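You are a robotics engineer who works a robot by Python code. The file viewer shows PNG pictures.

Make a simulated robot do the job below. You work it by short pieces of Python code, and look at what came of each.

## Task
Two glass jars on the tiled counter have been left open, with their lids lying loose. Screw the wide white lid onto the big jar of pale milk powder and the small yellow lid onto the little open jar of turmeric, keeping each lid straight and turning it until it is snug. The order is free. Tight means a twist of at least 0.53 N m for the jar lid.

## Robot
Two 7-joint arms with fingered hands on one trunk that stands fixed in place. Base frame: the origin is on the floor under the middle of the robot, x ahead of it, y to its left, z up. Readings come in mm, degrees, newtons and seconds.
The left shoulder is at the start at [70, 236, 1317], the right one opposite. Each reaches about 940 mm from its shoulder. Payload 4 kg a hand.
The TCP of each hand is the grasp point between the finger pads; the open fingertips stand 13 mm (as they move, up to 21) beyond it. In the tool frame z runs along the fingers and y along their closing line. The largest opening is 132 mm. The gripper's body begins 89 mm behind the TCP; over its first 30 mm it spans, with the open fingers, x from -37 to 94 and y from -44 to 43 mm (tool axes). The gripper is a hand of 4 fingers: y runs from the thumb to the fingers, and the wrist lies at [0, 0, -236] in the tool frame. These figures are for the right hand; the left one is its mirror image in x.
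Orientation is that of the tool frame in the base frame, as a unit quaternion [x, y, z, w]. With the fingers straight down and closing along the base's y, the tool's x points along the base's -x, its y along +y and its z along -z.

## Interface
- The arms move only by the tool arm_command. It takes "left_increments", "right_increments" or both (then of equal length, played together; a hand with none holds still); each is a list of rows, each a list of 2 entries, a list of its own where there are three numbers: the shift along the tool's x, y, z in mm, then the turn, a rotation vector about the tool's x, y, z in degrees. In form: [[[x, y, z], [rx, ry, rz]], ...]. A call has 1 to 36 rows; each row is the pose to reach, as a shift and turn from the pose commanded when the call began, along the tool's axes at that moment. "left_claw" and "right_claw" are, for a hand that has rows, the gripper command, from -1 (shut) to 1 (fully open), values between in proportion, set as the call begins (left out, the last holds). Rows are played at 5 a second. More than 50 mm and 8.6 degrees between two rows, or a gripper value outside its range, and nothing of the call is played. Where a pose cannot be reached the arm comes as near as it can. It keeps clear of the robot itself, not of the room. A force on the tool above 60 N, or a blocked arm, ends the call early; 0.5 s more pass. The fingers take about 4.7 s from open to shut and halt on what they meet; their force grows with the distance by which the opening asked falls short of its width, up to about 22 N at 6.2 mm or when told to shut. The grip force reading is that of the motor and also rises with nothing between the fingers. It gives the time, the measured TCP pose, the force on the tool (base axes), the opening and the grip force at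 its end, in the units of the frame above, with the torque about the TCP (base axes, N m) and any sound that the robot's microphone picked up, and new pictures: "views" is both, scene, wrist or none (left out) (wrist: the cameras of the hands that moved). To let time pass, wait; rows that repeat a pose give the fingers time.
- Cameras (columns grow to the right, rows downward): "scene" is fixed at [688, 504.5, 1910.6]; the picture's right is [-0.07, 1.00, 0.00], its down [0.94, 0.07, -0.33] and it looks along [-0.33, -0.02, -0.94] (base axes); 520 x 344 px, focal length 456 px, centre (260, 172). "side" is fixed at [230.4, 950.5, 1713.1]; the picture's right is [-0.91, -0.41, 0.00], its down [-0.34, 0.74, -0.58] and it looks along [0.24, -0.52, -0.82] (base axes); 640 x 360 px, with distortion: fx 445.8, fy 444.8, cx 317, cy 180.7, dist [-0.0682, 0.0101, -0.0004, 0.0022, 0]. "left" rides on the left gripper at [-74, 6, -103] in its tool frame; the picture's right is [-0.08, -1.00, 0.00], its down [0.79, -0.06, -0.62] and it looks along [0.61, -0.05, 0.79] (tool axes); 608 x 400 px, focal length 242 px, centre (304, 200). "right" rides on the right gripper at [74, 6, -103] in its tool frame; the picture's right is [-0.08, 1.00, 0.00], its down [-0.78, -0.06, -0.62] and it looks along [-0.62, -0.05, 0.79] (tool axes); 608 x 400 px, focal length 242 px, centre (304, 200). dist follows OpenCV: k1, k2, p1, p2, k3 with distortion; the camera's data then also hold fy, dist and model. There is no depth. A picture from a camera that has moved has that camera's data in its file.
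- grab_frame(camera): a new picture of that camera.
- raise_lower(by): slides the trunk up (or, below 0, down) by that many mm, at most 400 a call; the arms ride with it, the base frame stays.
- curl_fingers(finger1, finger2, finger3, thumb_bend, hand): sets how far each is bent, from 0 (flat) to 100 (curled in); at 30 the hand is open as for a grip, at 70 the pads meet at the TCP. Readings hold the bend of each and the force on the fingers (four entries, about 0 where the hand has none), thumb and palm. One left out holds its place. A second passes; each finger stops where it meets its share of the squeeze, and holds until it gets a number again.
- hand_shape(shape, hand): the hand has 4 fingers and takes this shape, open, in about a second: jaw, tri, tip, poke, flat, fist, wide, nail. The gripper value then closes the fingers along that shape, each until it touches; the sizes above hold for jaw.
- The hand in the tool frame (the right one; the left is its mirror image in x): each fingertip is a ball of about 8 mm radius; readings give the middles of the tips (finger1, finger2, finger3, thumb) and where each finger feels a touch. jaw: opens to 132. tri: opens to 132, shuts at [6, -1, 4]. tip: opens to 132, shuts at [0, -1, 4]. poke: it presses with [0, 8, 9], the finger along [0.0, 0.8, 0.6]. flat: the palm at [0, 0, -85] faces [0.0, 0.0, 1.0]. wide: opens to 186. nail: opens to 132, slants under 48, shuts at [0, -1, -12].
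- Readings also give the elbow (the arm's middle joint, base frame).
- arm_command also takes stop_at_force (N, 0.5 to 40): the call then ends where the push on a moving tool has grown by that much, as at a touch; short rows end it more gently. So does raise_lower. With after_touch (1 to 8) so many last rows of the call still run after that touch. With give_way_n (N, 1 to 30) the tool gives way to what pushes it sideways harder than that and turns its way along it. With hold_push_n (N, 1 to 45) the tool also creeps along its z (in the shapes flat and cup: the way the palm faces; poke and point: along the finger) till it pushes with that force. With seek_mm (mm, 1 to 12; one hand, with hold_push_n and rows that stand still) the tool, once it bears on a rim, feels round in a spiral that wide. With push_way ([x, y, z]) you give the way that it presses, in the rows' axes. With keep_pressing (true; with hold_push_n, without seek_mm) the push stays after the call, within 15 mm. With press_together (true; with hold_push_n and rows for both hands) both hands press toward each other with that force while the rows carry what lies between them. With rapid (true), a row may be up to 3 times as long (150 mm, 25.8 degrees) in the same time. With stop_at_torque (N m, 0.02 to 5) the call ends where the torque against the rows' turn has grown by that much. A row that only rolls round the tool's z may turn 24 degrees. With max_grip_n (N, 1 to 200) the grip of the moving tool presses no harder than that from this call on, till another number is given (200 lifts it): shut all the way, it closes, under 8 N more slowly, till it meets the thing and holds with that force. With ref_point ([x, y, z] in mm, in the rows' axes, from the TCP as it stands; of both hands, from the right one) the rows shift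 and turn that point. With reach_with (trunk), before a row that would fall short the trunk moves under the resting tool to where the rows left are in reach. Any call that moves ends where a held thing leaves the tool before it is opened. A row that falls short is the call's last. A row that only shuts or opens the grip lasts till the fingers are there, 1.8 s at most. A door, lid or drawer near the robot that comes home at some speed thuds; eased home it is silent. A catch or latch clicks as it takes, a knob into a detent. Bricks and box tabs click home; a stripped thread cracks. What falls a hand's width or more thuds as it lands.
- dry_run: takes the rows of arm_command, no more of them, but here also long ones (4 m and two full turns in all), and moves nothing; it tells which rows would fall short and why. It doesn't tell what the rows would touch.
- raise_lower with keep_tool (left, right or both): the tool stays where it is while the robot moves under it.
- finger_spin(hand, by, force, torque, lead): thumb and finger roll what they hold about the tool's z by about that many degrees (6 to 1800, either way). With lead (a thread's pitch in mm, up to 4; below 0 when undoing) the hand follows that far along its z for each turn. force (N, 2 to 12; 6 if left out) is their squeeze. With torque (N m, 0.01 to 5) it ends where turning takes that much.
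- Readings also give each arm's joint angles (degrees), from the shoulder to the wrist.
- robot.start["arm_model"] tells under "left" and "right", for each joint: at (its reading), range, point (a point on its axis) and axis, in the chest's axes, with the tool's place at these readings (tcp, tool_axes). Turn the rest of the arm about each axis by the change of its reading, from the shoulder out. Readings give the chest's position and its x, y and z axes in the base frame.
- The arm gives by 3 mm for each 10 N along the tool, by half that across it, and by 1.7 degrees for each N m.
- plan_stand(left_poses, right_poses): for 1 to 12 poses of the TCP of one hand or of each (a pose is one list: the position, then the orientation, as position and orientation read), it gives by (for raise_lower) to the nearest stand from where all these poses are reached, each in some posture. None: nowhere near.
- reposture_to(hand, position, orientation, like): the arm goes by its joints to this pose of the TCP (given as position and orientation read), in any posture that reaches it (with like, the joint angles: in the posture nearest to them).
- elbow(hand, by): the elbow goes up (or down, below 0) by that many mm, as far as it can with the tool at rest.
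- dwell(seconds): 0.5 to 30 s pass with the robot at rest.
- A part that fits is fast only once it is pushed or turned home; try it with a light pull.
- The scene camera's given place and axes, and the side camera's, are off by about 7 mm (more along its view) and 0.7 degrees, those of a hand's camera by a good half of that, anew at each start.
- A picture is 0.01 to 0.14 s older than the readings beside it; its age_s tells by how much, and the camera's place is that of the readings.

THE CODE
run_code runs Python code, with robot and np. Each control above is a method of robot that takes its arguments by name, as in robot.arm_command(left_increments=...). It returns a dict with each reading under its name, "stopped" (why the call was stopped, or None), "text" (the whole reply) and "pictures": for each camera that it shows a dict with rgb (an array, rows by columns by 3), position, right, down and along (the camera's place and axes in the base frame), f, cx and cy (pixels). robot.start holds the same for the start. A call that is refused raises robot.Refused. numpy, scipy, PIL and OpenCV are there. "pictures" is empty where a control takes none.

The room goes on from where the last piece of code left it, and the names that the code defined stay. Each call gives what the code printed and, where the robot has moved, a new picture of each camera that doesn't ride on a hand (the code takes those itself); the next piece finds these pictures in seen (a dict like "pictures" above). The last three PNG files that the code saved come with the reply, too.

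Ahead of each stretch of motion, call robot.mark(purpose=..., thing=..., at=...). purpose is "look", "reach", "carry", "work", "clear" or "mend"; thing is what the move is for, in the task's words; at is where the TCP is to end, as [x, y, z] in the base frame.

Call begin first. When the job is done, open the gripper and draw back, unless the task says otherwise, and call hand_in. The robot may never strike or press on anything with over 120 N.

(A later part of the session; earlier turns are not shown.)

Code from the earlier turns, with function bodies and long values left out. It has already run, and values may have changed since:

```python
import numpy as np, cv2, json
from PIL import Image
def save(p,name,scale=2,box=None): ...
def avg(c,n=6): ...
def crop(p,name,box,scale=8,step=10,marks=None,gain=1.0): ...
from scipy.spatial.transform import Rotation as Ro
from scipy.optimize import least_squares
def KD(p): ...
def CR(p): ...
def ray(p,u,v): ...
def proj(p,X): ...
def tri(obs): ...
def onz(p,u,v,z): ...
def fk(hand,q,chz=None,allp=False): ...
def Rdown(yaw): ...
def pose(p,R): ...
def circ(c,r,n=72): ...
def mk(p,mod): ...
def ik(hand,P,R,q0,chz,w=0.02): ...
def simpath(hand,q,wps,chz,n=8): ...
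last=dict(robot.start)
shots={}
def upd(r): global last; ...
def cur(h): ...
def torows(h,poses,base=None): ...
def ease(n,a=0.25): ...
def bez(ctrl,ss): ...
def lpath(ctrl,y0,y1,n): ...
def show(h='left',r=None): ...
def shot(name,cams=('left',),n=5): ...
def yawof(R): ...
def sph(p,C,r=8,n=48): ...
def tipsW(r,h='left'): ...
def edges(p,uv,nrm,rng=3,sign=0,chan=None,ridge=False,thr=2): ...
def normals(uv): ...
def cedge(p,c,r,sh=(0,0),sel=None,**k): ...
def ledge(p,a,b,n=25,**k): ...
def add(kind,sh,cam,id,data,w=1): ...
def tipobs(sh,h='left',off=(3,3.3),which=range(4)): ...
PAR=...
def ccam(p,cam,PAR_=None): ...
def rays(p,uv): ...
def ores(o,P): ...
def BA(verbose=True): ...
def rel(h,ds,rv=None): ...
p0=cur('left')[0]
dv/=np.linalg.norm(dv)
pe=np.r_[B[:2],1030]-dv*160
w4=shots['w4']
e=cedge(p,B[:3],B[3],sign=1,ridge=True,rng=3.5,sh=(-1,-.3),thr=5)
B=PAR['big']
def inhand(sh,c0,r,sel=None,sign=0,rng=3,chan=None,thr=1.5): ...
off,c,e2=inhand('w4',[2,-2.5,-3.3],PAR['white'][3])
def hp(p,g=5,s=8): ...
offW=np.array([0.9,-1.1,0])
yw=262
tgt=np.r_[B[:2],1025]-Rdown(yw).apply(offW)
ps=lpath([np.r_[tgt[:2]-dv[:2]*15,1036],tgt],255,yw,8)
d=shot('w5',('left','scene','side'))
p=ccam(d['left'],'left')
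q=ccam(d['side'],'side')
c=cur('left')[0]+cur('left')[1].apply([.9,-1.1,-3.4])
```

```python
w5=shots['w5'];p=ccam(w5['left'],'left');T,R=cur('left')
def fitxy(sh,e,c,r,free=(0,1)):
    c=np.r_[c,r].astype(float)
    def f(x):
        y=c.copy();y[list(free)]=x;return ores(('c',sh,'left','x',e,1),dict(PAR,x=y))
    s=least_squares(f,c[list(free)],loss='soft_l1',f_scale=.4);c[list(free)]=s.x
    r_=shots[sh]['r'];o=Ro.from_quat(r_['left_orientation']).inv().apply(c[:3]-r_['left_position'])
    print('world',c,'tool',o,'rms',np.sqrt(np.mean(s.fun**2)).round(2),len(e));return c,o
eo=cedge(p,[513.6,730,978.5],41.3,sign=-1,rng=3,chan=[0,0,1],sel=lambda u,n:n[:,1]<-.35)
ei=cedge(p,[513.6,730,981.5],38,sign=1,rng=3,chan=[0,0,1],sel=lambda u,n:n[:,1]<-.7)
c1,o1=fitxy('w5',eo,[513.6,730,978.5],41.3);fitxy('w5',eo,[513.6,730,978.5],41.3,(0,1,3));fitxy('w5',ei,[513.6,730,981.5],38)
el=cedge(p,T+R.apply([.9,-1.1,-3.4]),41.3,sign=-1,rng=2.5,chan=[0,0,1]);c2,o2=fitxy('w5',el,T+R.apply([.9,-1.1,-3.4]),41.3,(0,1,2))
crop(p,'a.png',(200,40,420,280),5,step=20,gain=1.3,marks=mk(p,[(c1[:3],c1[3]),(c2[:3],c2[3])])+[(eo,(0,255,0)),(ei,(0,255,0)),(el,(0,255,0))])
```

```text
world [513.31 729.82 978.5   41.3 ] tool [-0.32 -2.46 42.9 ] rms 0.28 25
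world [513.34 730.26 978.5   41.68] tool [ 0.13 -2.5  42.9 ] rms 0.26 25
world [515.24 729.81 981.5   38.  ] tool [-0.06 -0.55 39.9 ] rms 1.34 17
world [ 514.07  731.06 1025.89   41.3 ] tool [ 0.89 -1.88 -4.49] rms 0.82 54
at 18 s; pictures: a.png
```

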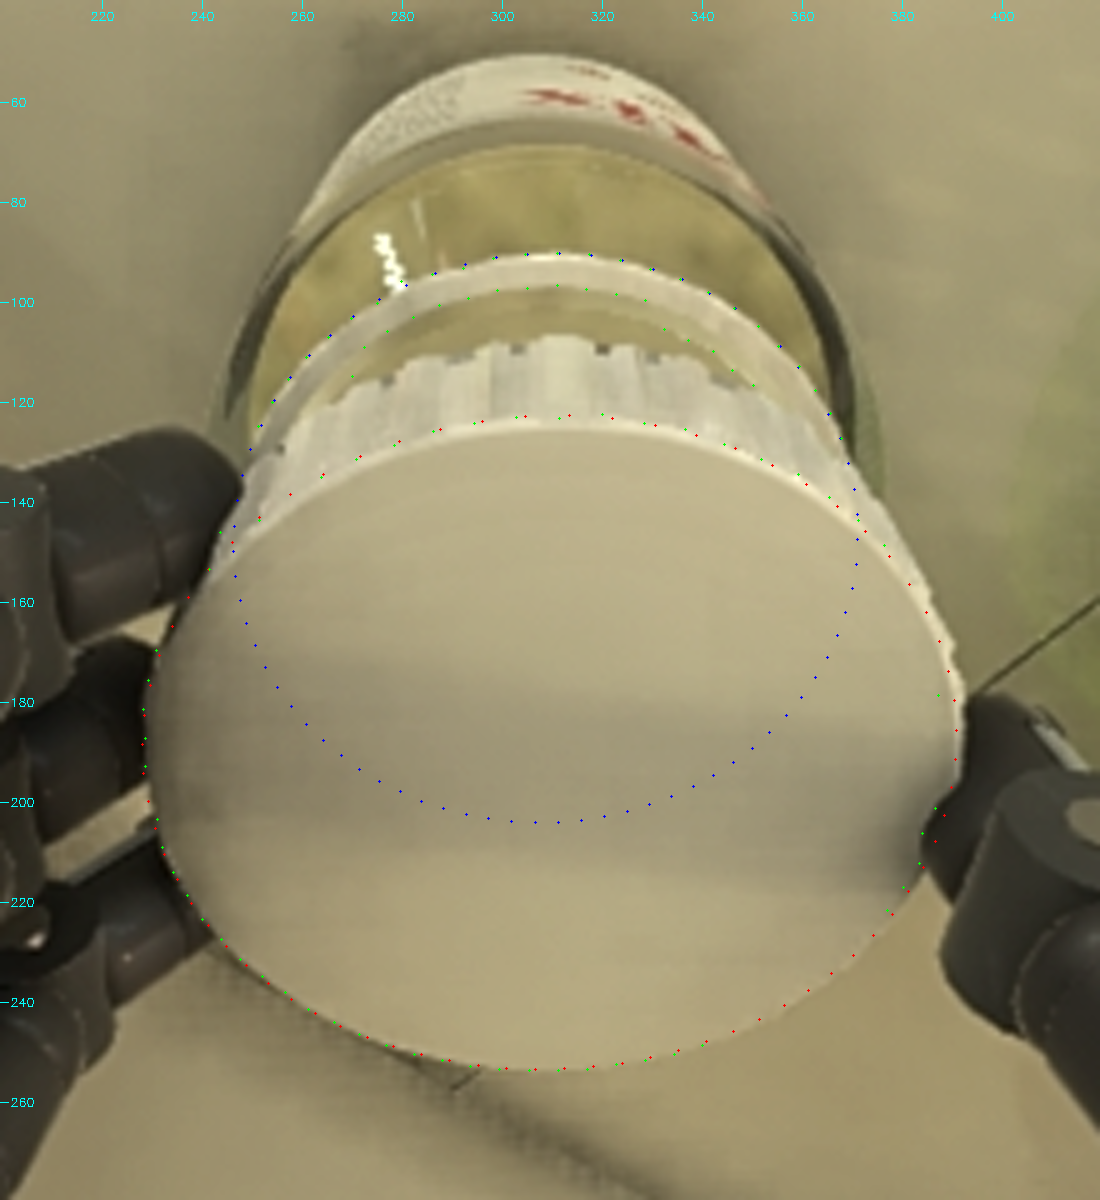

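```python
rows=[[[-1.0*min(1,(i+1)/2),-0.8*min(1,(i+1)/2),2.0*(i+1)],[0,0,0]] for i in range(11)]
upd(robot.arm_command(left_increments=rows,stop_at_force=4));show()
d=shot('w6',('left','scene','side'));p=ccam(d['left'],'left')
crop(p,'a.png',(200,40,420,280),5,step=20,gain=1.3,marks=mk(p,[(c1[:3],c1[3])]))
crop(d['side'],'c.png',(170,200,290,330),8,gain=1.4)
```

```text
t 20.8 stopped: None chest [4.4, 2.3, 1206.8]
  left_position [513.6, 729.0, 1001.1]
  left_orientation [0.756, 0.655, -0.001, 0.0]
  left_wrist_force [0.9, 0.6, 1.5]
  left_moment [0.04, -0.01, 0.01]
  left_grip_width 69.8
  left_grasp_force 21.4
  left_shape jaw
  left_bend [52.0, 48.0, 52.0, 48.0]
  left_finger forces [8.4, 6.1, 8.4, 0.1, 22.9, 0.0]
  left_fingertips [[-23.1, 37.1, 4.9], [0.1, 44.0, 5.0], [23.0, 39.3, 5.0], [-1.1, -49.6, 3.1]]
  left_touch [[-21.6, 32.0, 5.5], [-0.2, 38.6, 5.1], [20.7, 33.9, 4.6], [-0.2, -41.9, 4.1]]
  left_joint angles [125.0, 40.3, 139.0, 45.8, 39.7, 65.9, 155.5]
  left_elbow [290.7, 474.5, 1332.3]
  left joints allow a turn about the tool's z of [350.0, -30.0]
  yaw -98.2 z [-0.0015, -0.0013, -1.0]
at 21 s; pictures: scene, side, a.png, c.png
```

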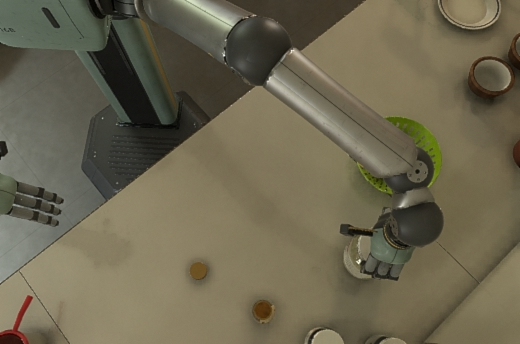

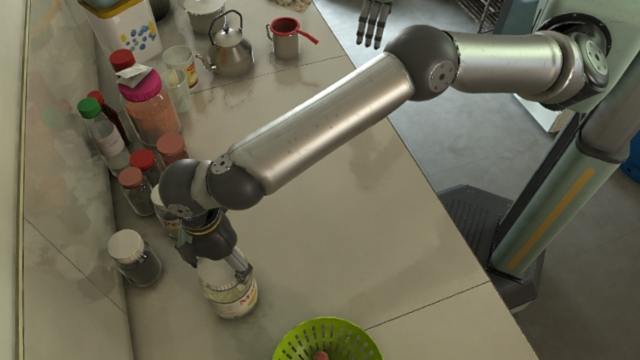

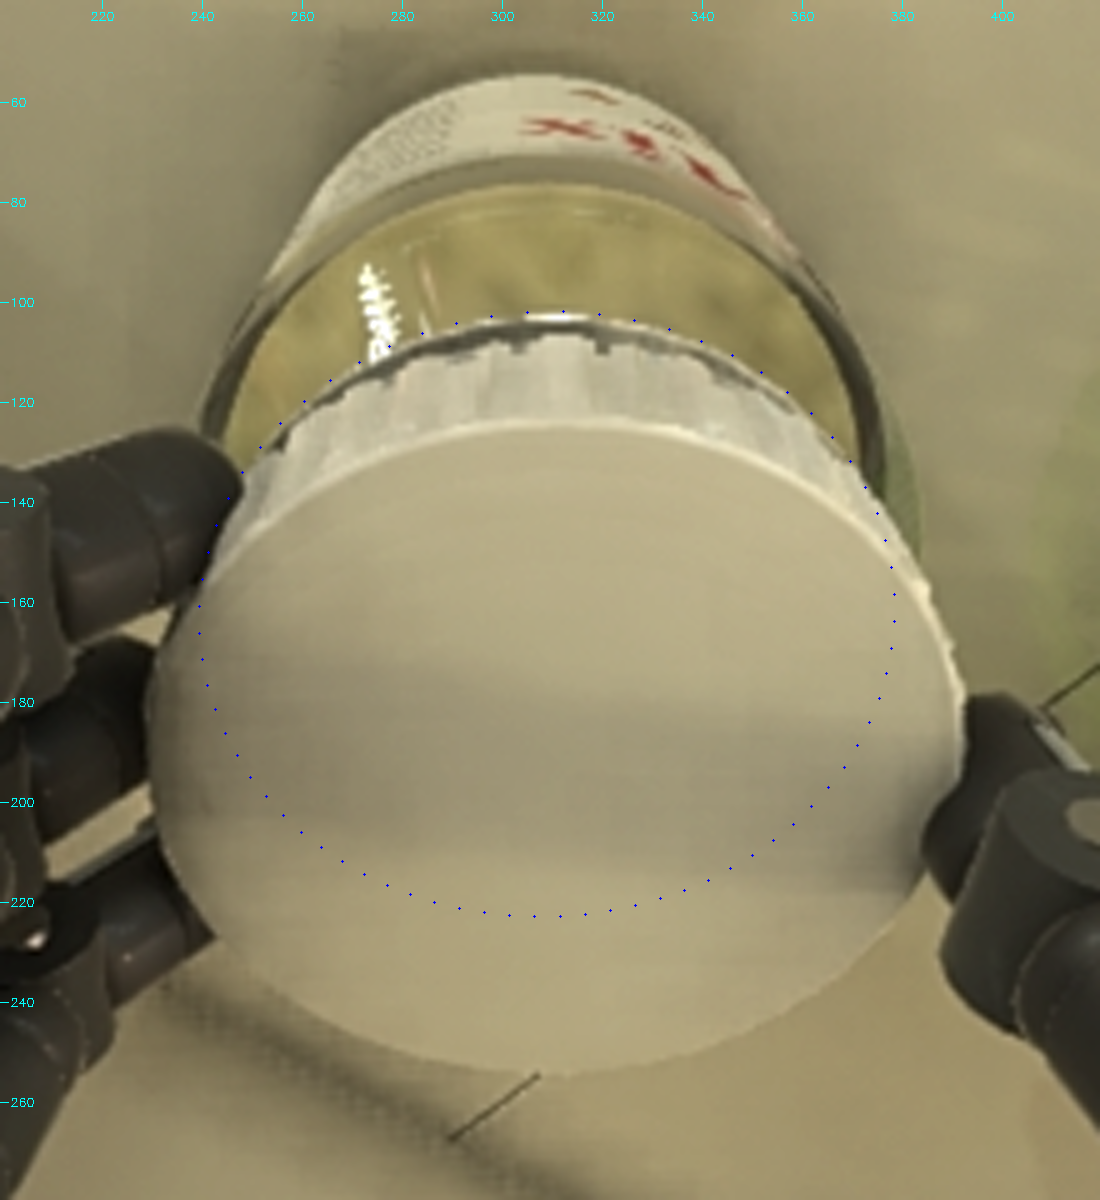

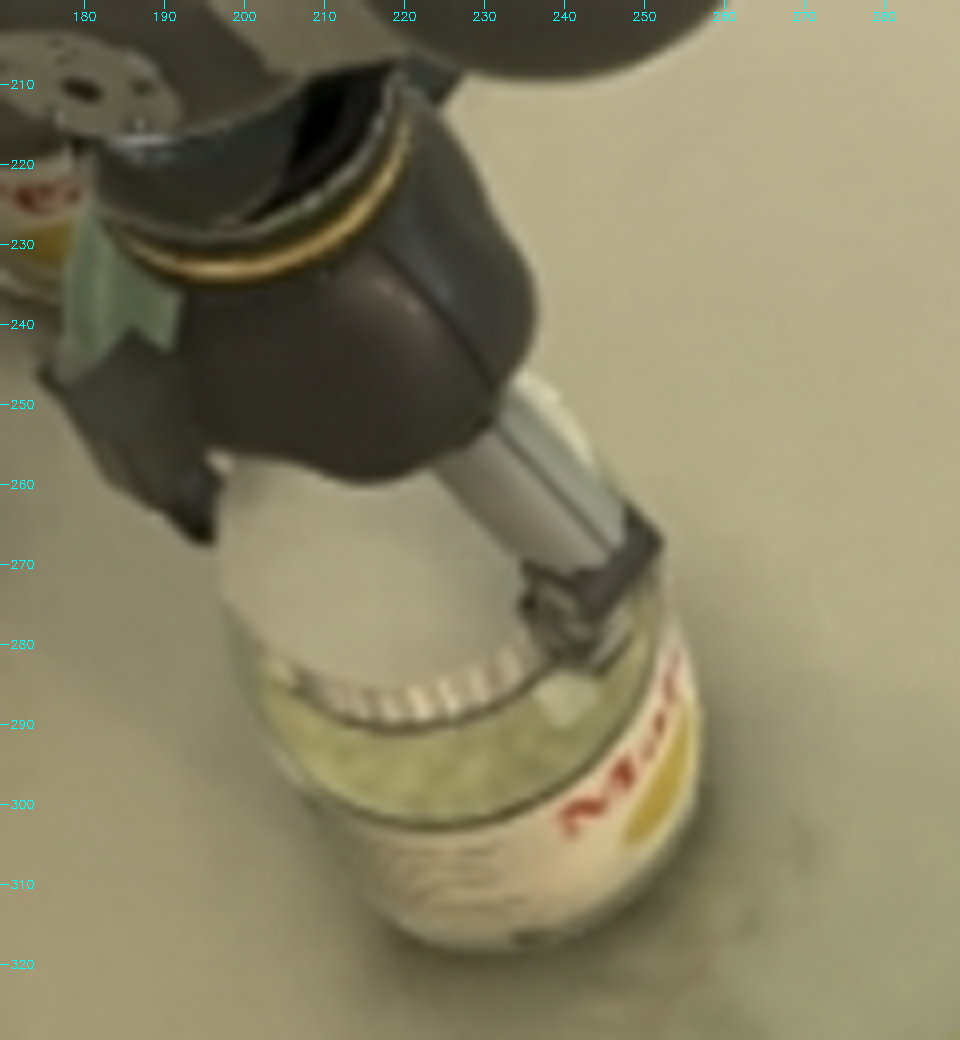

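```python
robot.mark(purpose='work',thing='wide white lid',at=[514,729,998])
def turn(angles,ref=None,**k):
    rows=[[[0,0,0],[0,0,float(a)]] for a in angles]
    if ref is not None: k['ref_point']=[float(x) for x in ref]
    return upd(robot.arm_command(left_increments=rows,**k))
ang=[0,0,4,12]+list(range(24,241,12))
try: turn(ang,ref=[.9,-1.5,0],hold_push_n=10,stop_at_torque=0.3)
except robot.Refused as e:
    print(e); turn([0,0,4]+list(np.arange(12,241,8)),ref=[.9,-1.5,0],hold_push_n=10,stop_at_torque=0.3)
show()
def look(nm,box=(170,200,290,330),sbox=(320,200,440,330),ref='w6'):
    d=shot(nm,('left','scene','side'))
    crop(d['left'],'a.png',(160,20,460,290),4,step=20,gain=1.3)
    Image.fromarray(np.vstack([np.hstack([crop(shots[k][c],None,b,5,gain=1.4) for k in(ref,nm)]) for c,b in(('side',box),('scene',sbox))])).save('b.png')
look('w7')
```

```text
t 25.9 stopped: None chest [4.1, 0.9, 1206.5]
  left_position [515.3, 729.6, 997.7]
  left_orientation [-0.19, 0.982, -0.002, 0.001]
  left_wrist_force [2.1, -0.9, 8.6]
  left_moment [0.03, 0.05, 0.09]
  left_grip_width 69.6
  left_grasp_force 22.4
  left_shape jaw
  left_bend [53.0, 48.0, 52.0, 47.0]
  left_finger forces [8.7, 6.1, 8.1, 0.1, 25.3, 0.0]
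  left_fingertips [[-23.1, 37.1, 4.9], [0.1, 44.0, 5.0], [22.9, 38.3, 5.1], [-1.1, -49.6, 3.1]]
  left_touch [[-21.2, 32.3, 5.0], [-0.1, 38.6, 5.1], [21.2, 33.1, 5.1], [-0.7, -43.3, 2.5]]
  left_joint angles [111.8, 49.5, 147.3, 21.2, 66.9, 72.9, -57.6]
  left_elbow [276.1, 511.1, 1262.7]
  left joints allow a turn about the tool's z of [110.0, -270.0]
  yaw 21.9 z [0.0027, -0.0035, -1.0]
at 26 s; pictures: scene, side, a.png, b.png
```

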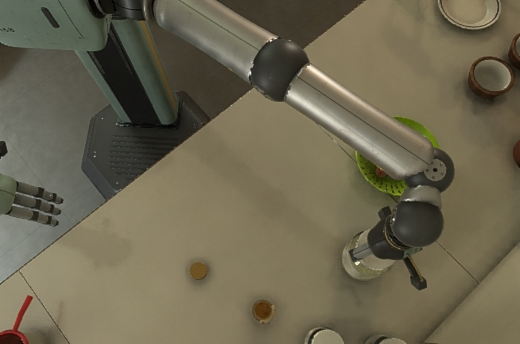

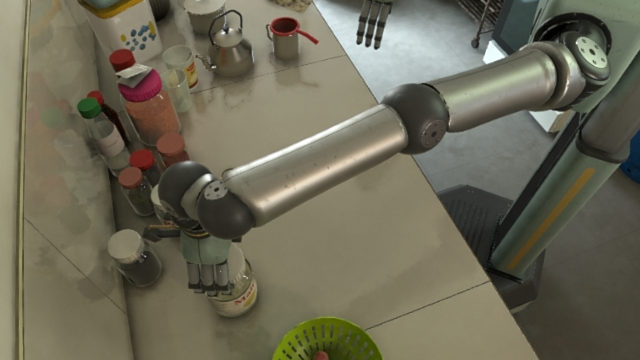

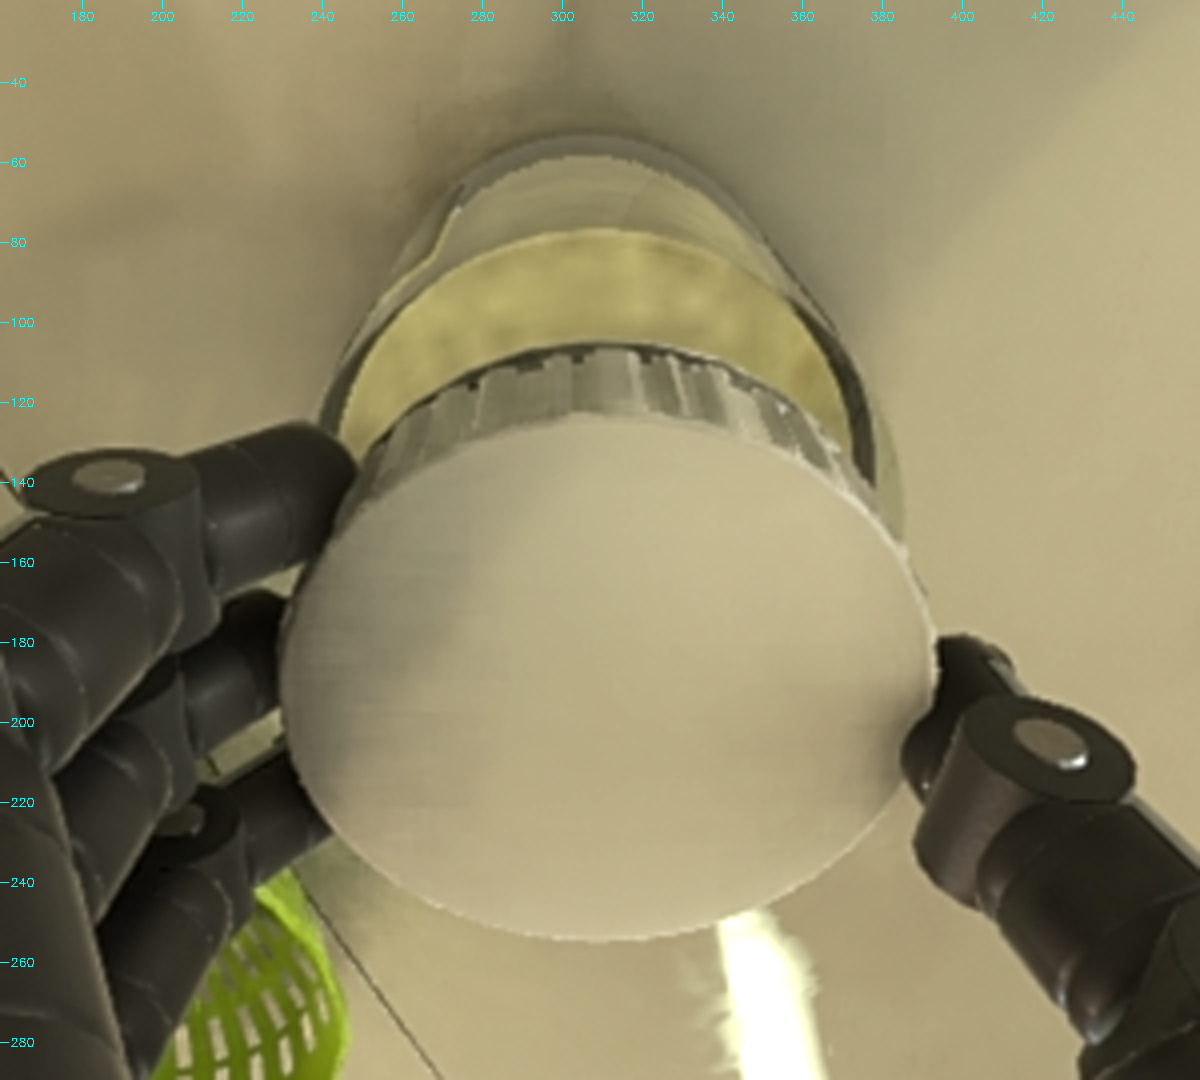

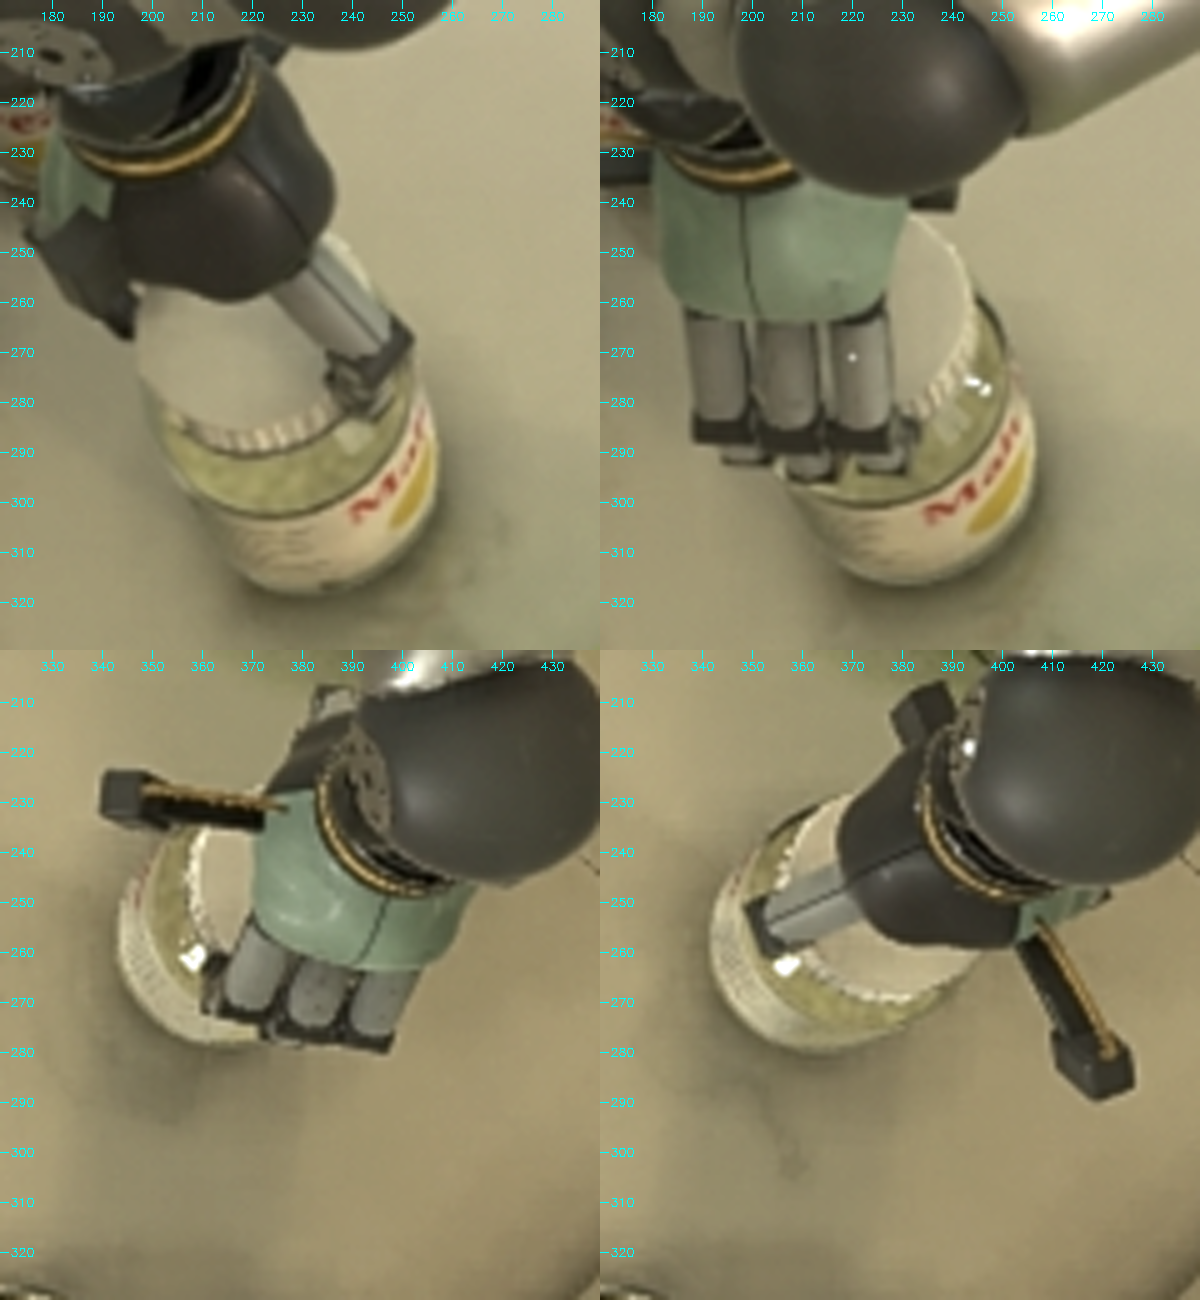

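```python
turn([4]+list(np.arange(10,91,8)),ref=[.9,-1.5,0],hold_push_n=16,stop_at_torque=0.17);show()
look('w8',ref='w7')
```

```text
t 27.4 stopped: stopped in row 6 (left hand): the torque grew by the amount asked; the commanded pose is now the measured one chest [3.6, 1.3, 1206.3]
  left_position [516.7, 730.4, 997.0]
  left_orientation [0.012, 1.0, -0.001, 0.001]
  left_wrist_force [-2.4, -0.9, 3.3]
  left_moment [0.02, 0.05, -0.02]
  left_grip_width 69.6
  left_grasp_force 22.2
  left_shape jaw
  left_bend [53.0, 48.0, 52.0, 47.0]
  left_finger forces [8.5, 6.4, 8.7, 0.1, 24.4, 0.0]
  left_fingertips [[-23.1, 37.1, 4.9], [0.1, 44.0, 5.0], [22.9, 38.3, 5.1], [-1.1, -49.6, 3.1]]
  left_touch [[-21.2, 32.0, 4.8], [0.1, 38.5, 5.1], [21.1, 33.1, 4.8], [-0.2, -43.6, 3.3]]
  left_joint angles [112.2, 48.9, 146.3, 22.1, 66.6, 72.3, -81.2]
  left_elbow [281.4, 510.2, 1265.1]
  left joints allow a turn about the tool's z of [90.0, -300.0]
  stopped in row 6 (left hand) the torque grew by the amount asked; the commanded pose is now the measured one
  yaw -1.4 z [0.002, -0.002, -1.0]
at 27 s; pictures: scene, side, a.png, b.png
```

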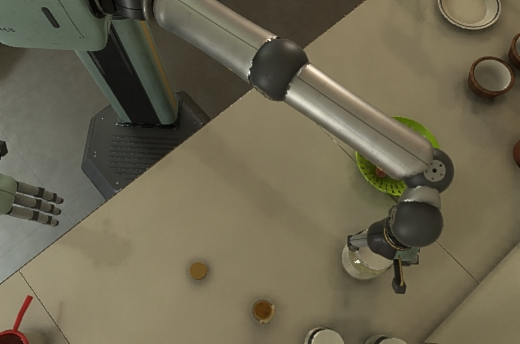

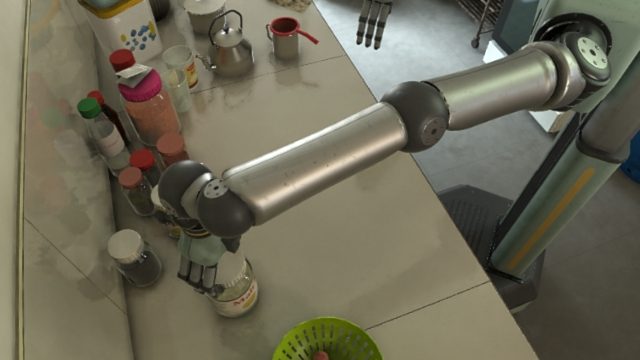

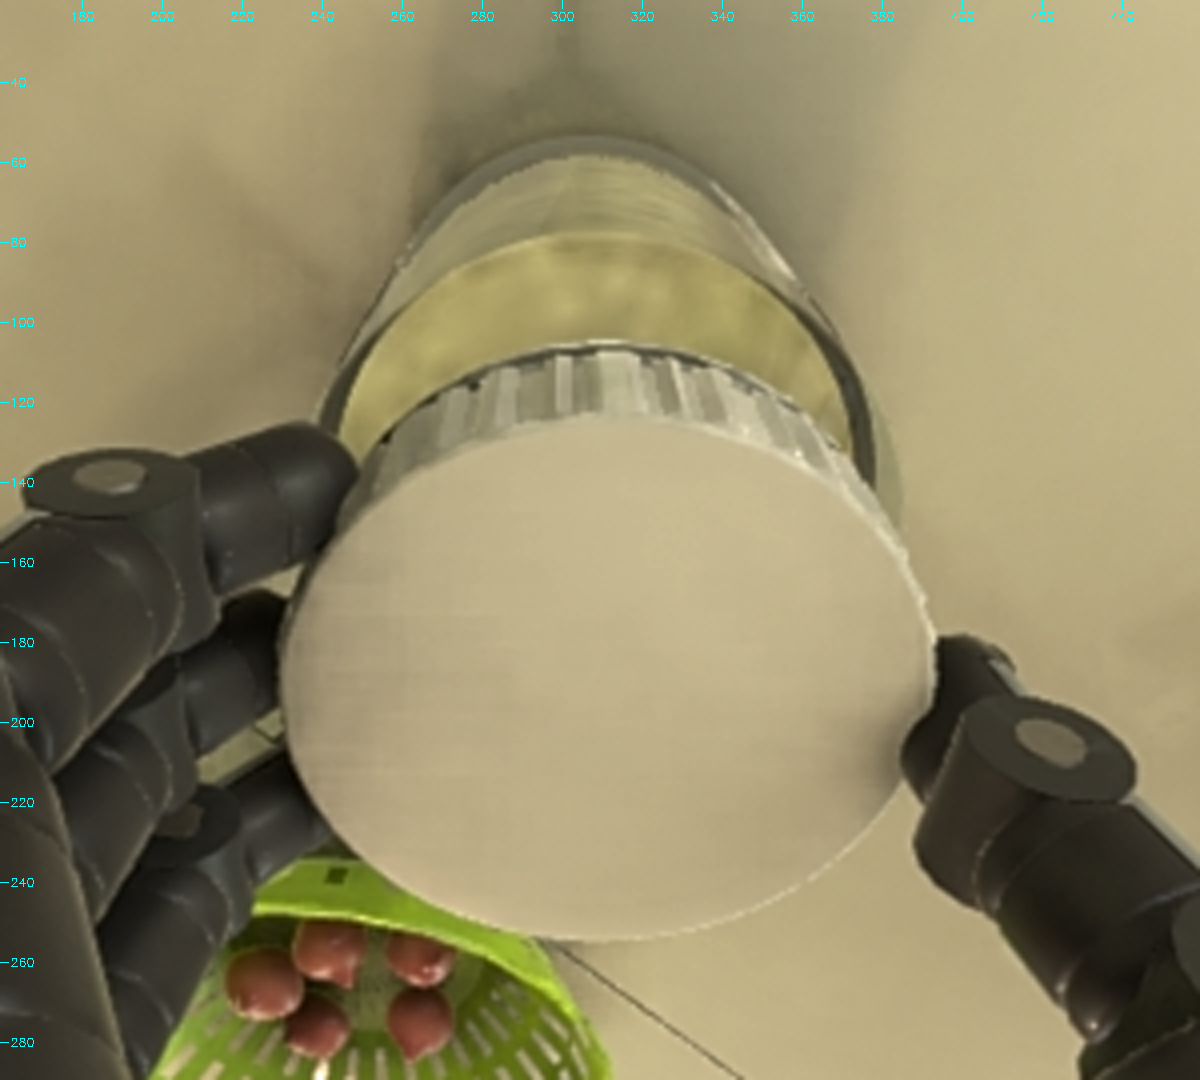

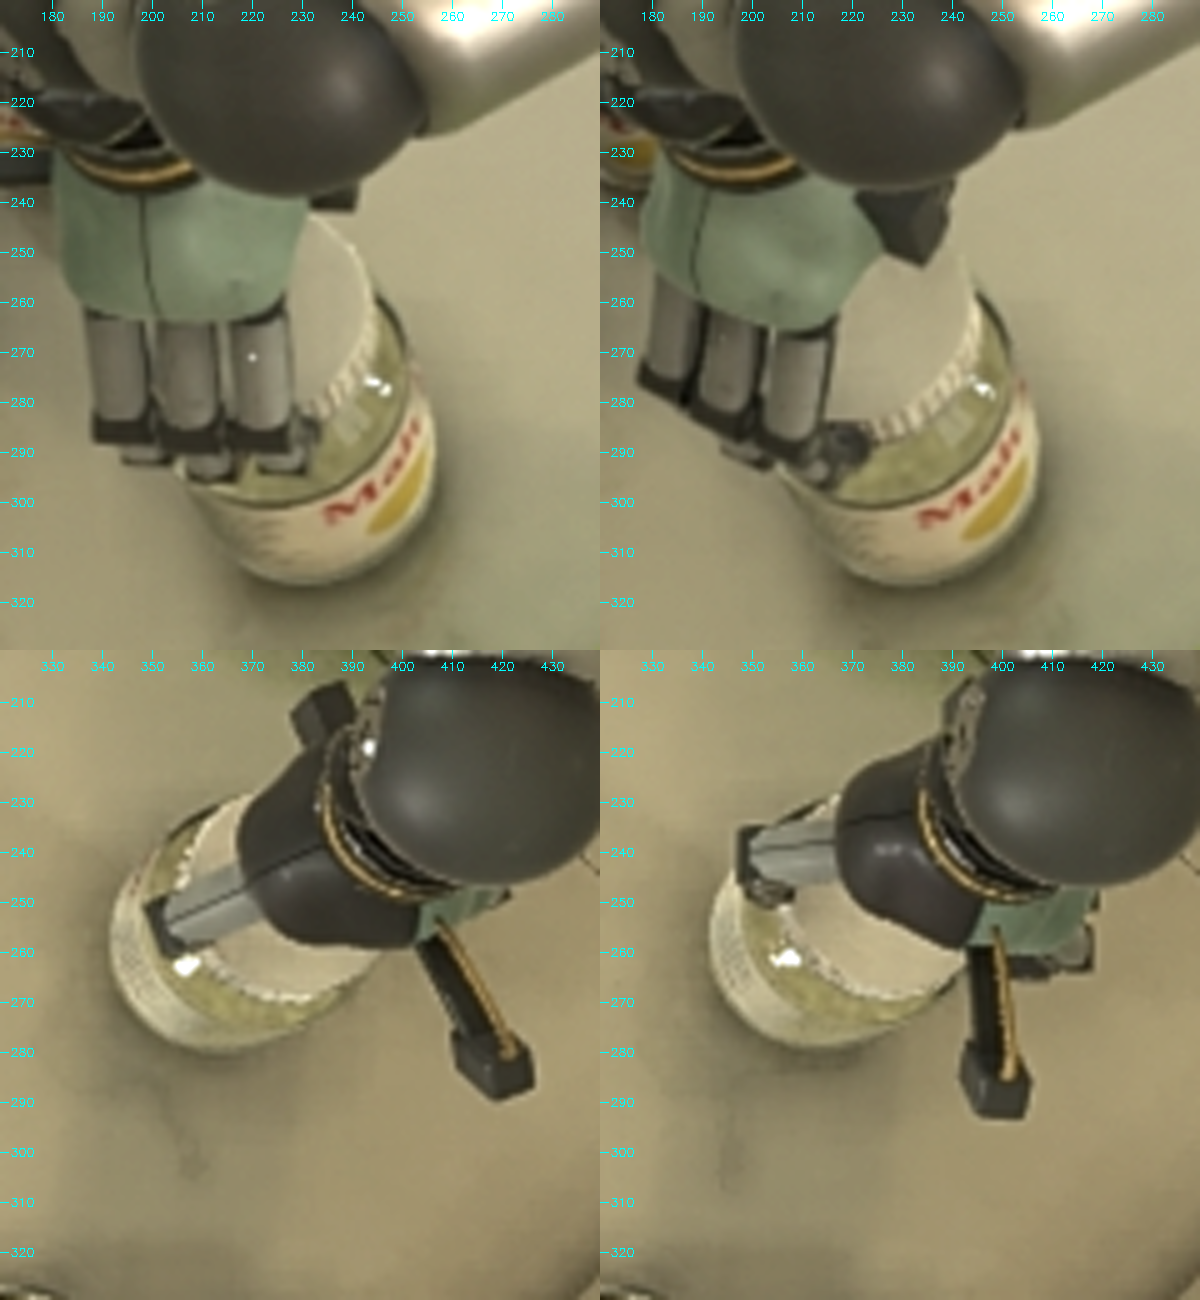

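```python
def Rside(az,pitch):
    a,t=np.radians(az),np.radians(pitch)
    z=np.array([np.cos(a)*np.cos(t),np.sin(a)*np.cos(t),-np.sin(t)]);y=np.array([np.sin(a),-np.cos(a),0]);return Ro.from_matrix(np.c_[np.cross(y,z),y,z])
M=np.array([409.,499.])
pR,RR=cur('right');qR=np.array(last['right_joint angles'])
for az in[55,65,80]:
  for pitch in [10]:
    Rt=Rside(az,pitch);Pt=np.r_[M,953]-Rt.apply([0,-1,4]);print(az,pitch,np.degrees((Rt*RR.inv()).magnitude()))
    q=simpath('right',qR,[(Pt,Rt)],1206,n=20);print(fk('right',q,1206,True)[2][3:].round(0))
    rv=(Rt*RR.inv()).as_rotvec();ss=np.arange(1,21)/20
    P=bez([pR,Pt-Rt.apply([0,0,170])+[0,0,20],Pt],ss)
    print(robot.dry_run(right_increments=torows('right',[(p,Ro.from_rotvec(rv*s)*RR) for p,s in zip(P,ss)]))['text'])
```

```text
55 10 138.63983679636505
[407.56 495.2  953.69] [ 45. -23. -94.  73.  21. -36. 133.] 17.4 elbow [285. -71. 987.]
[[285. -71. 987.]
 [273. 210. 972.]
 [284. 285. 995.]
 [313. 330. 985.]]
right hand would fall short: row 19, 20 (row 19: the arm would meet the robot's body; short by 8.0 mm and 2.0 degrees; no clear posture reaches the last pose from here; with reach_with the robot looks for a place from which the rows are in reach)
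right fingertips at the last pose, as now bent (base frame): [[473.0, 458.0, 976.0], [470.0, 455.0, 954.0], [468.0, 452.0, 931.0], [348.0, 540.0, 954.0]]
65 10 131.45799385258474
[408.24 495.01 953.69] [ 48. -22. -92.  71.  11. -29. 138.] 0.0 elbow [299. -75. 998.]
[[299. -75. 998.]
 [305. 207. 982.]
 [310. 284. 995.]
 [333. 333. 985.]]
right hand would fall short: row 20 (row 20: the arm would meet the robot's body; short by 16.0 mm and 4.0 degrees; the last pose is in reach with the trunk moved by -150.0 mm; with reach_with the robot looks for a place from which the rows are in reach)
right fingertips at the last pose, as now bent (base frame): [[478.0, 470.0, 976.0], [477.0, 466.0, 954.0], [475.0, 463.0, 931.0], [341.0, 529.0, 954.0]]
80 10 121.06744290531165
[409.3  494.95 953.69] [ 48. -20. -82.  68.  -8. -12. 136.] 0.0 elbow [309. -89. 999.]
[[309. -89. 999.]
 [367. 187. 997.]
 [369. 266. 995.]
 [378. 319. 985.]]
every row is in reach
right fingertips at the last pose, as now bent (base frame): [[483.0, 489.0, 977.0], [482.0, 485.0, 954.0], [482.0, 481.0, 931.0], [335.0, 510.0, 954.0]]
at 27 s; pictures: scene, side
```

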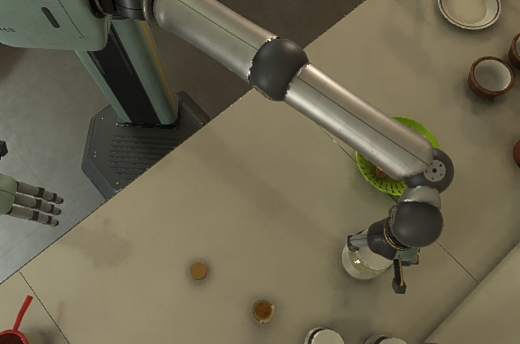

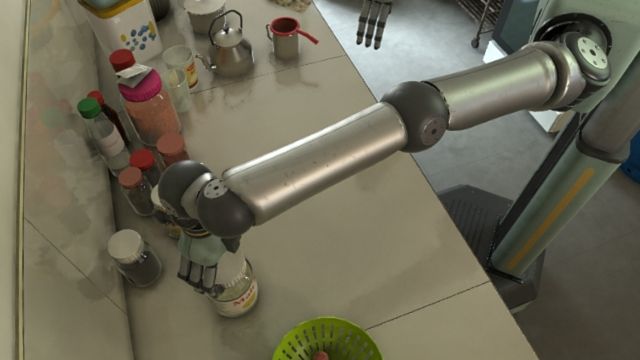

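```python
M=np.array([440.,490.]);AZ=73
Rt=Rside(AZ,10);Pt=np.r_[M,950]-Rt.apply([0,-1,3]);ax=np.array([np.cos(np.radians(AZ)),np.sin(np.radians(AZ)),0])
def meet():
    pR,RR=cur('right');rv=(Rt*RR.inv()).as_rotvec();nr=19;n=23
    ss=ease(nr,.2);P=bez([pR,Pt-Rt.apply([0,0,190])+[0,0,20],Pt],ss)
    rp=[(p,Ro.from_rotvec(rv*s)*RR) for p,s in zip(P,ss)];rp+=[rp[-1]]*(n-nr)
    pl=cur('left')[0];zt=997+42
    lp=lpath([np.r_[pl[:2],zt],np.r_[M,zt]+ax*150,np.r_[M,zt]],yawof(cur('left')[1]),50,n)
    return dict(left_increments=torows('left',lp),right_increments=torows('right',rp))
def chk(rows):
    p=np.zeros(3);R=Ro.identity();m=[0,0]
    for a,b in rows:
        Q=Ro.from_rotvec(np.radians(b));m=[max(m[0],np.linalg.norm(a-p)),max(m[1],np.degrees((R.inv()*Q).magnitude()))];p=np.array(a);R=Q
    return np.round(m,1)
k=meet();print([chk(v) for v in k.values()]);print(robot.dry_run(**k)['text'])
q=simpath('right',qR,[(Pt,Rt)],1206,n=20)
robot.mark(purpose='carry',thing='big jar of milk powder',at=[440,490,1039])
upd(robot.arm_command(left_increments=rel('left',[[0,0,z] for z in(2,5,9,13)])));show()
look('w9',ref='w8')
```

```text
[array([14.8,  2.8]), array([31.5,  8. ])]
every row is in reach
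left fingertips at the last pose, as now bent (base frame): [[426.0, 531.0, 1033.0], [406.0, 518.0, 1032.0], [396.0, 497.0, 1032.0], [478.0, 458.0, 1034.0]]
right fingertips at the last pose, as now bent (base frame): [[513.0, 472.0, 973.0], [512.0, 468.0, 951.0], [510.0, 464.0, 928.0], [369.0, 511.0, 951.0]]
[440.09 486.88 950.52] [ 48. -20. -83.  67.  -2. -16. 136.] 0.0 elbow [309. -90. 998.]
t 28.6 stopped: None chest [5.6, 3.5, 1206.4]
  left_position [516.8, 732.2, 1006.7]
  left_orientation [0.012, 1.0, 0.0, 0.0]
  left_wrist_force [-0.4, -0.5, -10.5]
  left_moment [0.0, 0.0, 0.01]
  left_grip_width 69.6
  left_grasp_force 22.4
  left_shape jaw
  left_bend [53.0, 48.0, 52.0, 47.0]
  left_finger forces [8.7, 6.1, 7.9, 0.0, 22.4, 0.0]
  left_fingertips [[-23.1, 37.1, 4.9], [0.1, 44.0, 5.0], [22.9, 38.3, 5.1], [-1.1, -49.6, 3.1]]
  left_touch [[-20.4, 31.4, 4.9], [-0.1, 37.8, 5.1], [20.5, 33.1, 5.5], [0.4, -43.2, 2.8]]
  left_joint angles [116.5, 46.8, 142.4, 27.5, 62.6, 70.8, -85.6]
  left_elbow [280.8, 501.5, 1284.2]
  left joints allow a turn about the tool's z of [90.0, -300.0]
  yaw -1.4 z [0.0, 0.0, -1.0]
at 29 s; pictures: scene, side, a.png, b.png
```

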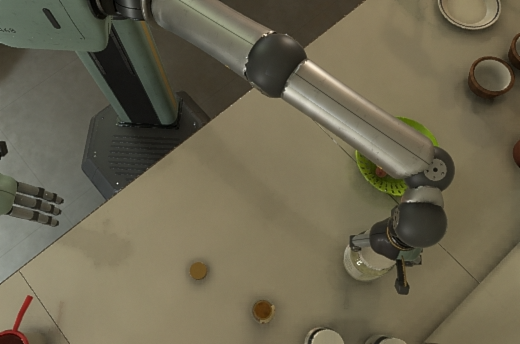

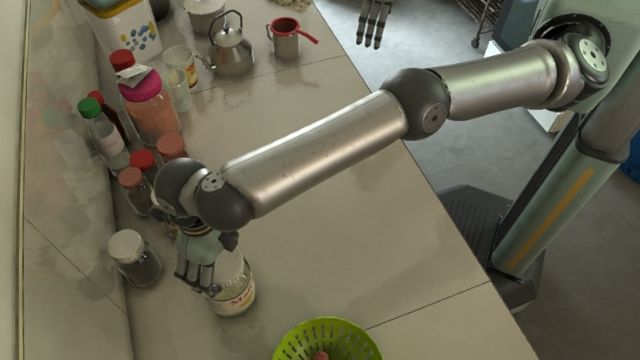

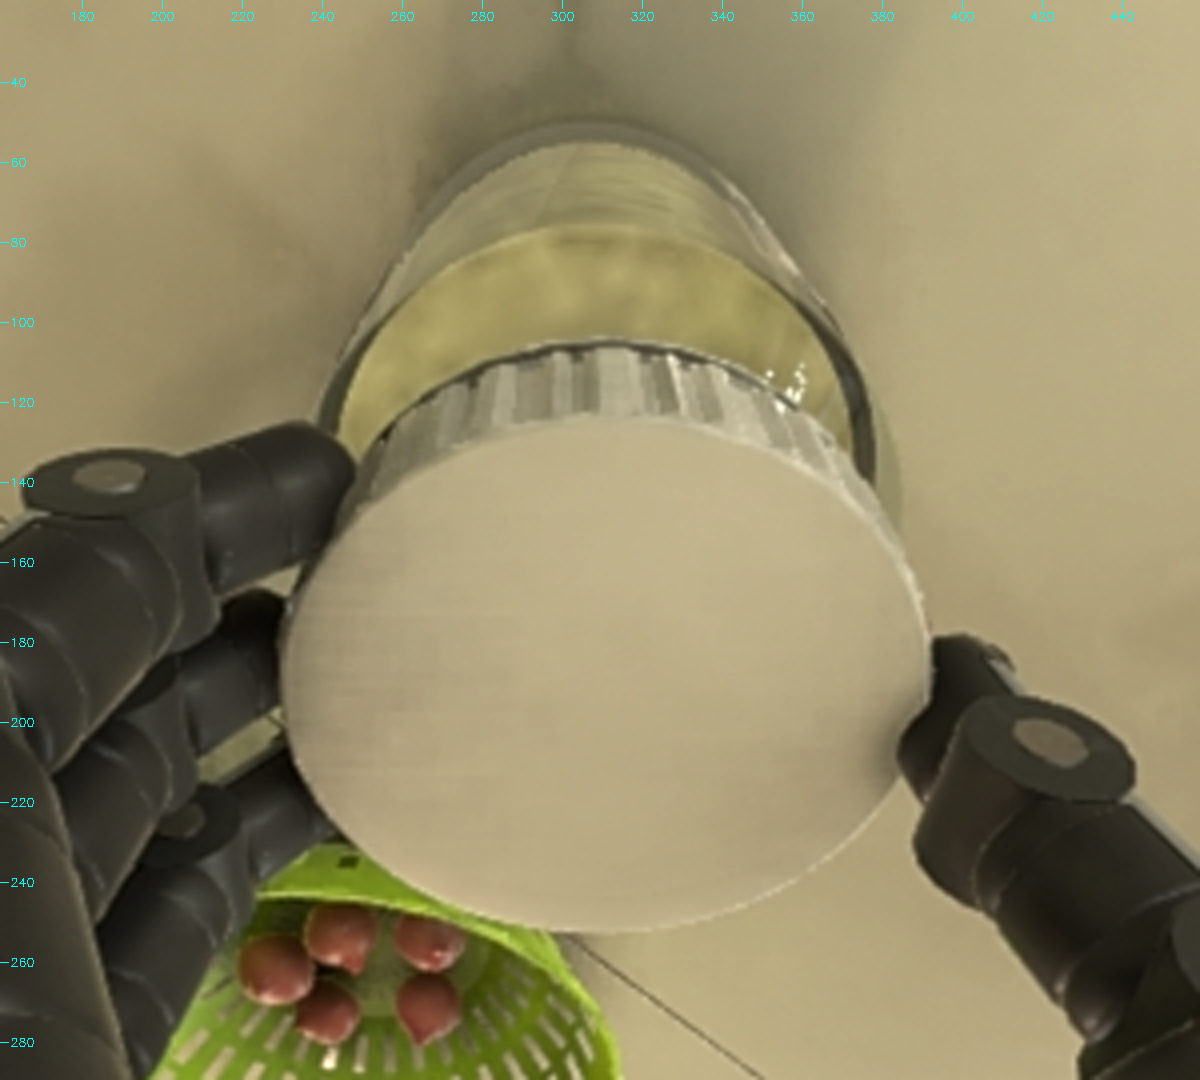

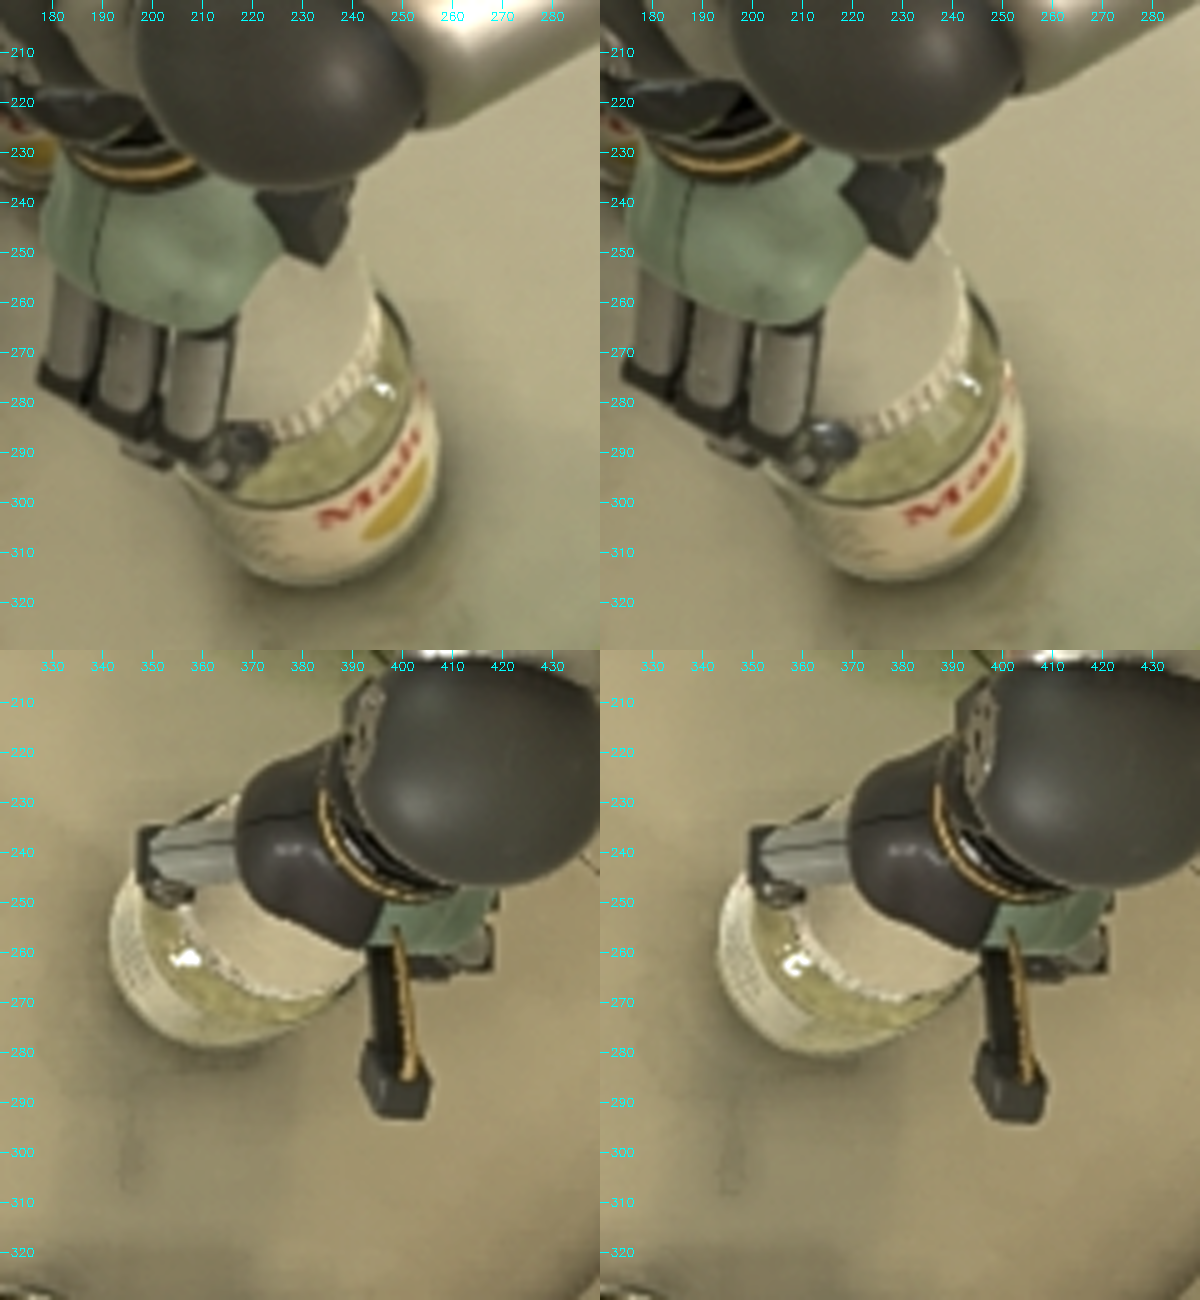

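```python
k=meet()
upd(robot.arm_command(**k));show();show('right')
d=shot('w10',('left','right','scene','side'))
crop(d['left'],'a.png',(0,0,608,400),2,step=20,gain=1.3);crop(d['right'],'b.png',(0,0,608,400),2,step=20,gain=1.5)
crop(d['side'],'c.png',(220,90,420,260),6,gain=1.4)
```

```text
t 34.2 stopped: None chest [5.3, 2.6, 1206.9]
  left_position [440.1, 486.2, 1042.0]
  left_orientation [-0.422, 0.906, 0.0, 0.0]
  left_wrist_force [0.7, -0.2, -10.4]
  left_moment [0.01, -0.01, -0.01]
  left_grip_width 70.2
  left_grasp_force 22.1
  left_shape jaw
  left_bend [52.0, 48.0, 51.0, 47.0]
  left_finger forces [8.0, 6.2, 8.3, 0.1, 22.0, 0.0]
  left_fingertips [[-23.1, 37.1, 4.9], [0.1, 44.0, 5.0], [22.4, 38.6, 4.6], [-1.1, -49.6, 3.1]]
  left_touch [[-20.9, 32.4, 4.6], [-0.3, 37.4, 4.9], [20.8, 34.8, 4.2], [0.5, -42.5, 3.3]]
  left_joint angles [131.5, -8.7, 110.5, 107.9, 63.8, 34.5, -49.8]
  left_elbow [340.0, 210.4, 1430.8]
  left joints allow a turn about the tool's z of [120.0, -240.0]
  yaw 50.0 z [0.0, 0.0, -1.0]
t 34.2 stopped: None chest [5.3, 2.6, 1206.9]
  right_position [437.7, 483.5, 951.5]
  right_orientation [0.617, 0.456, 0.516, -0.381]
  right_wrist_force [0.6, -0.1, 0.0]
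  right_moment [0.01, 0.0, 0.01]
  right_grip_width 132.1
  right_grasp_force 0.1
  right_shape jaw
  right_bend [30.0, 30.0, 30.0, 30.0]
  right_finger forces [0.0, 0.0, 0.0, 0.0, 0.0, 0.1]
  right_fingertips [[23.7, 73.6, 4.4], [0.1, 73.8, 5.0], [-22.4, 73.8, 4.8], [0.4, -75.0, 3.4]]
  right_joint angles [52.6, -17.9, -88.4, 70.3, 1.0, -17.8, 142.9]
  right_elbow [325.7, -98.3, 1014.2]
  right joints allow a turn about the tool's z of [0.0, -350.0]
  yaw -107.1 z [0.2893, 0.9407, -0.1772]
at 34 s; pictures: scene, side, a.png, b.png, c.png
```

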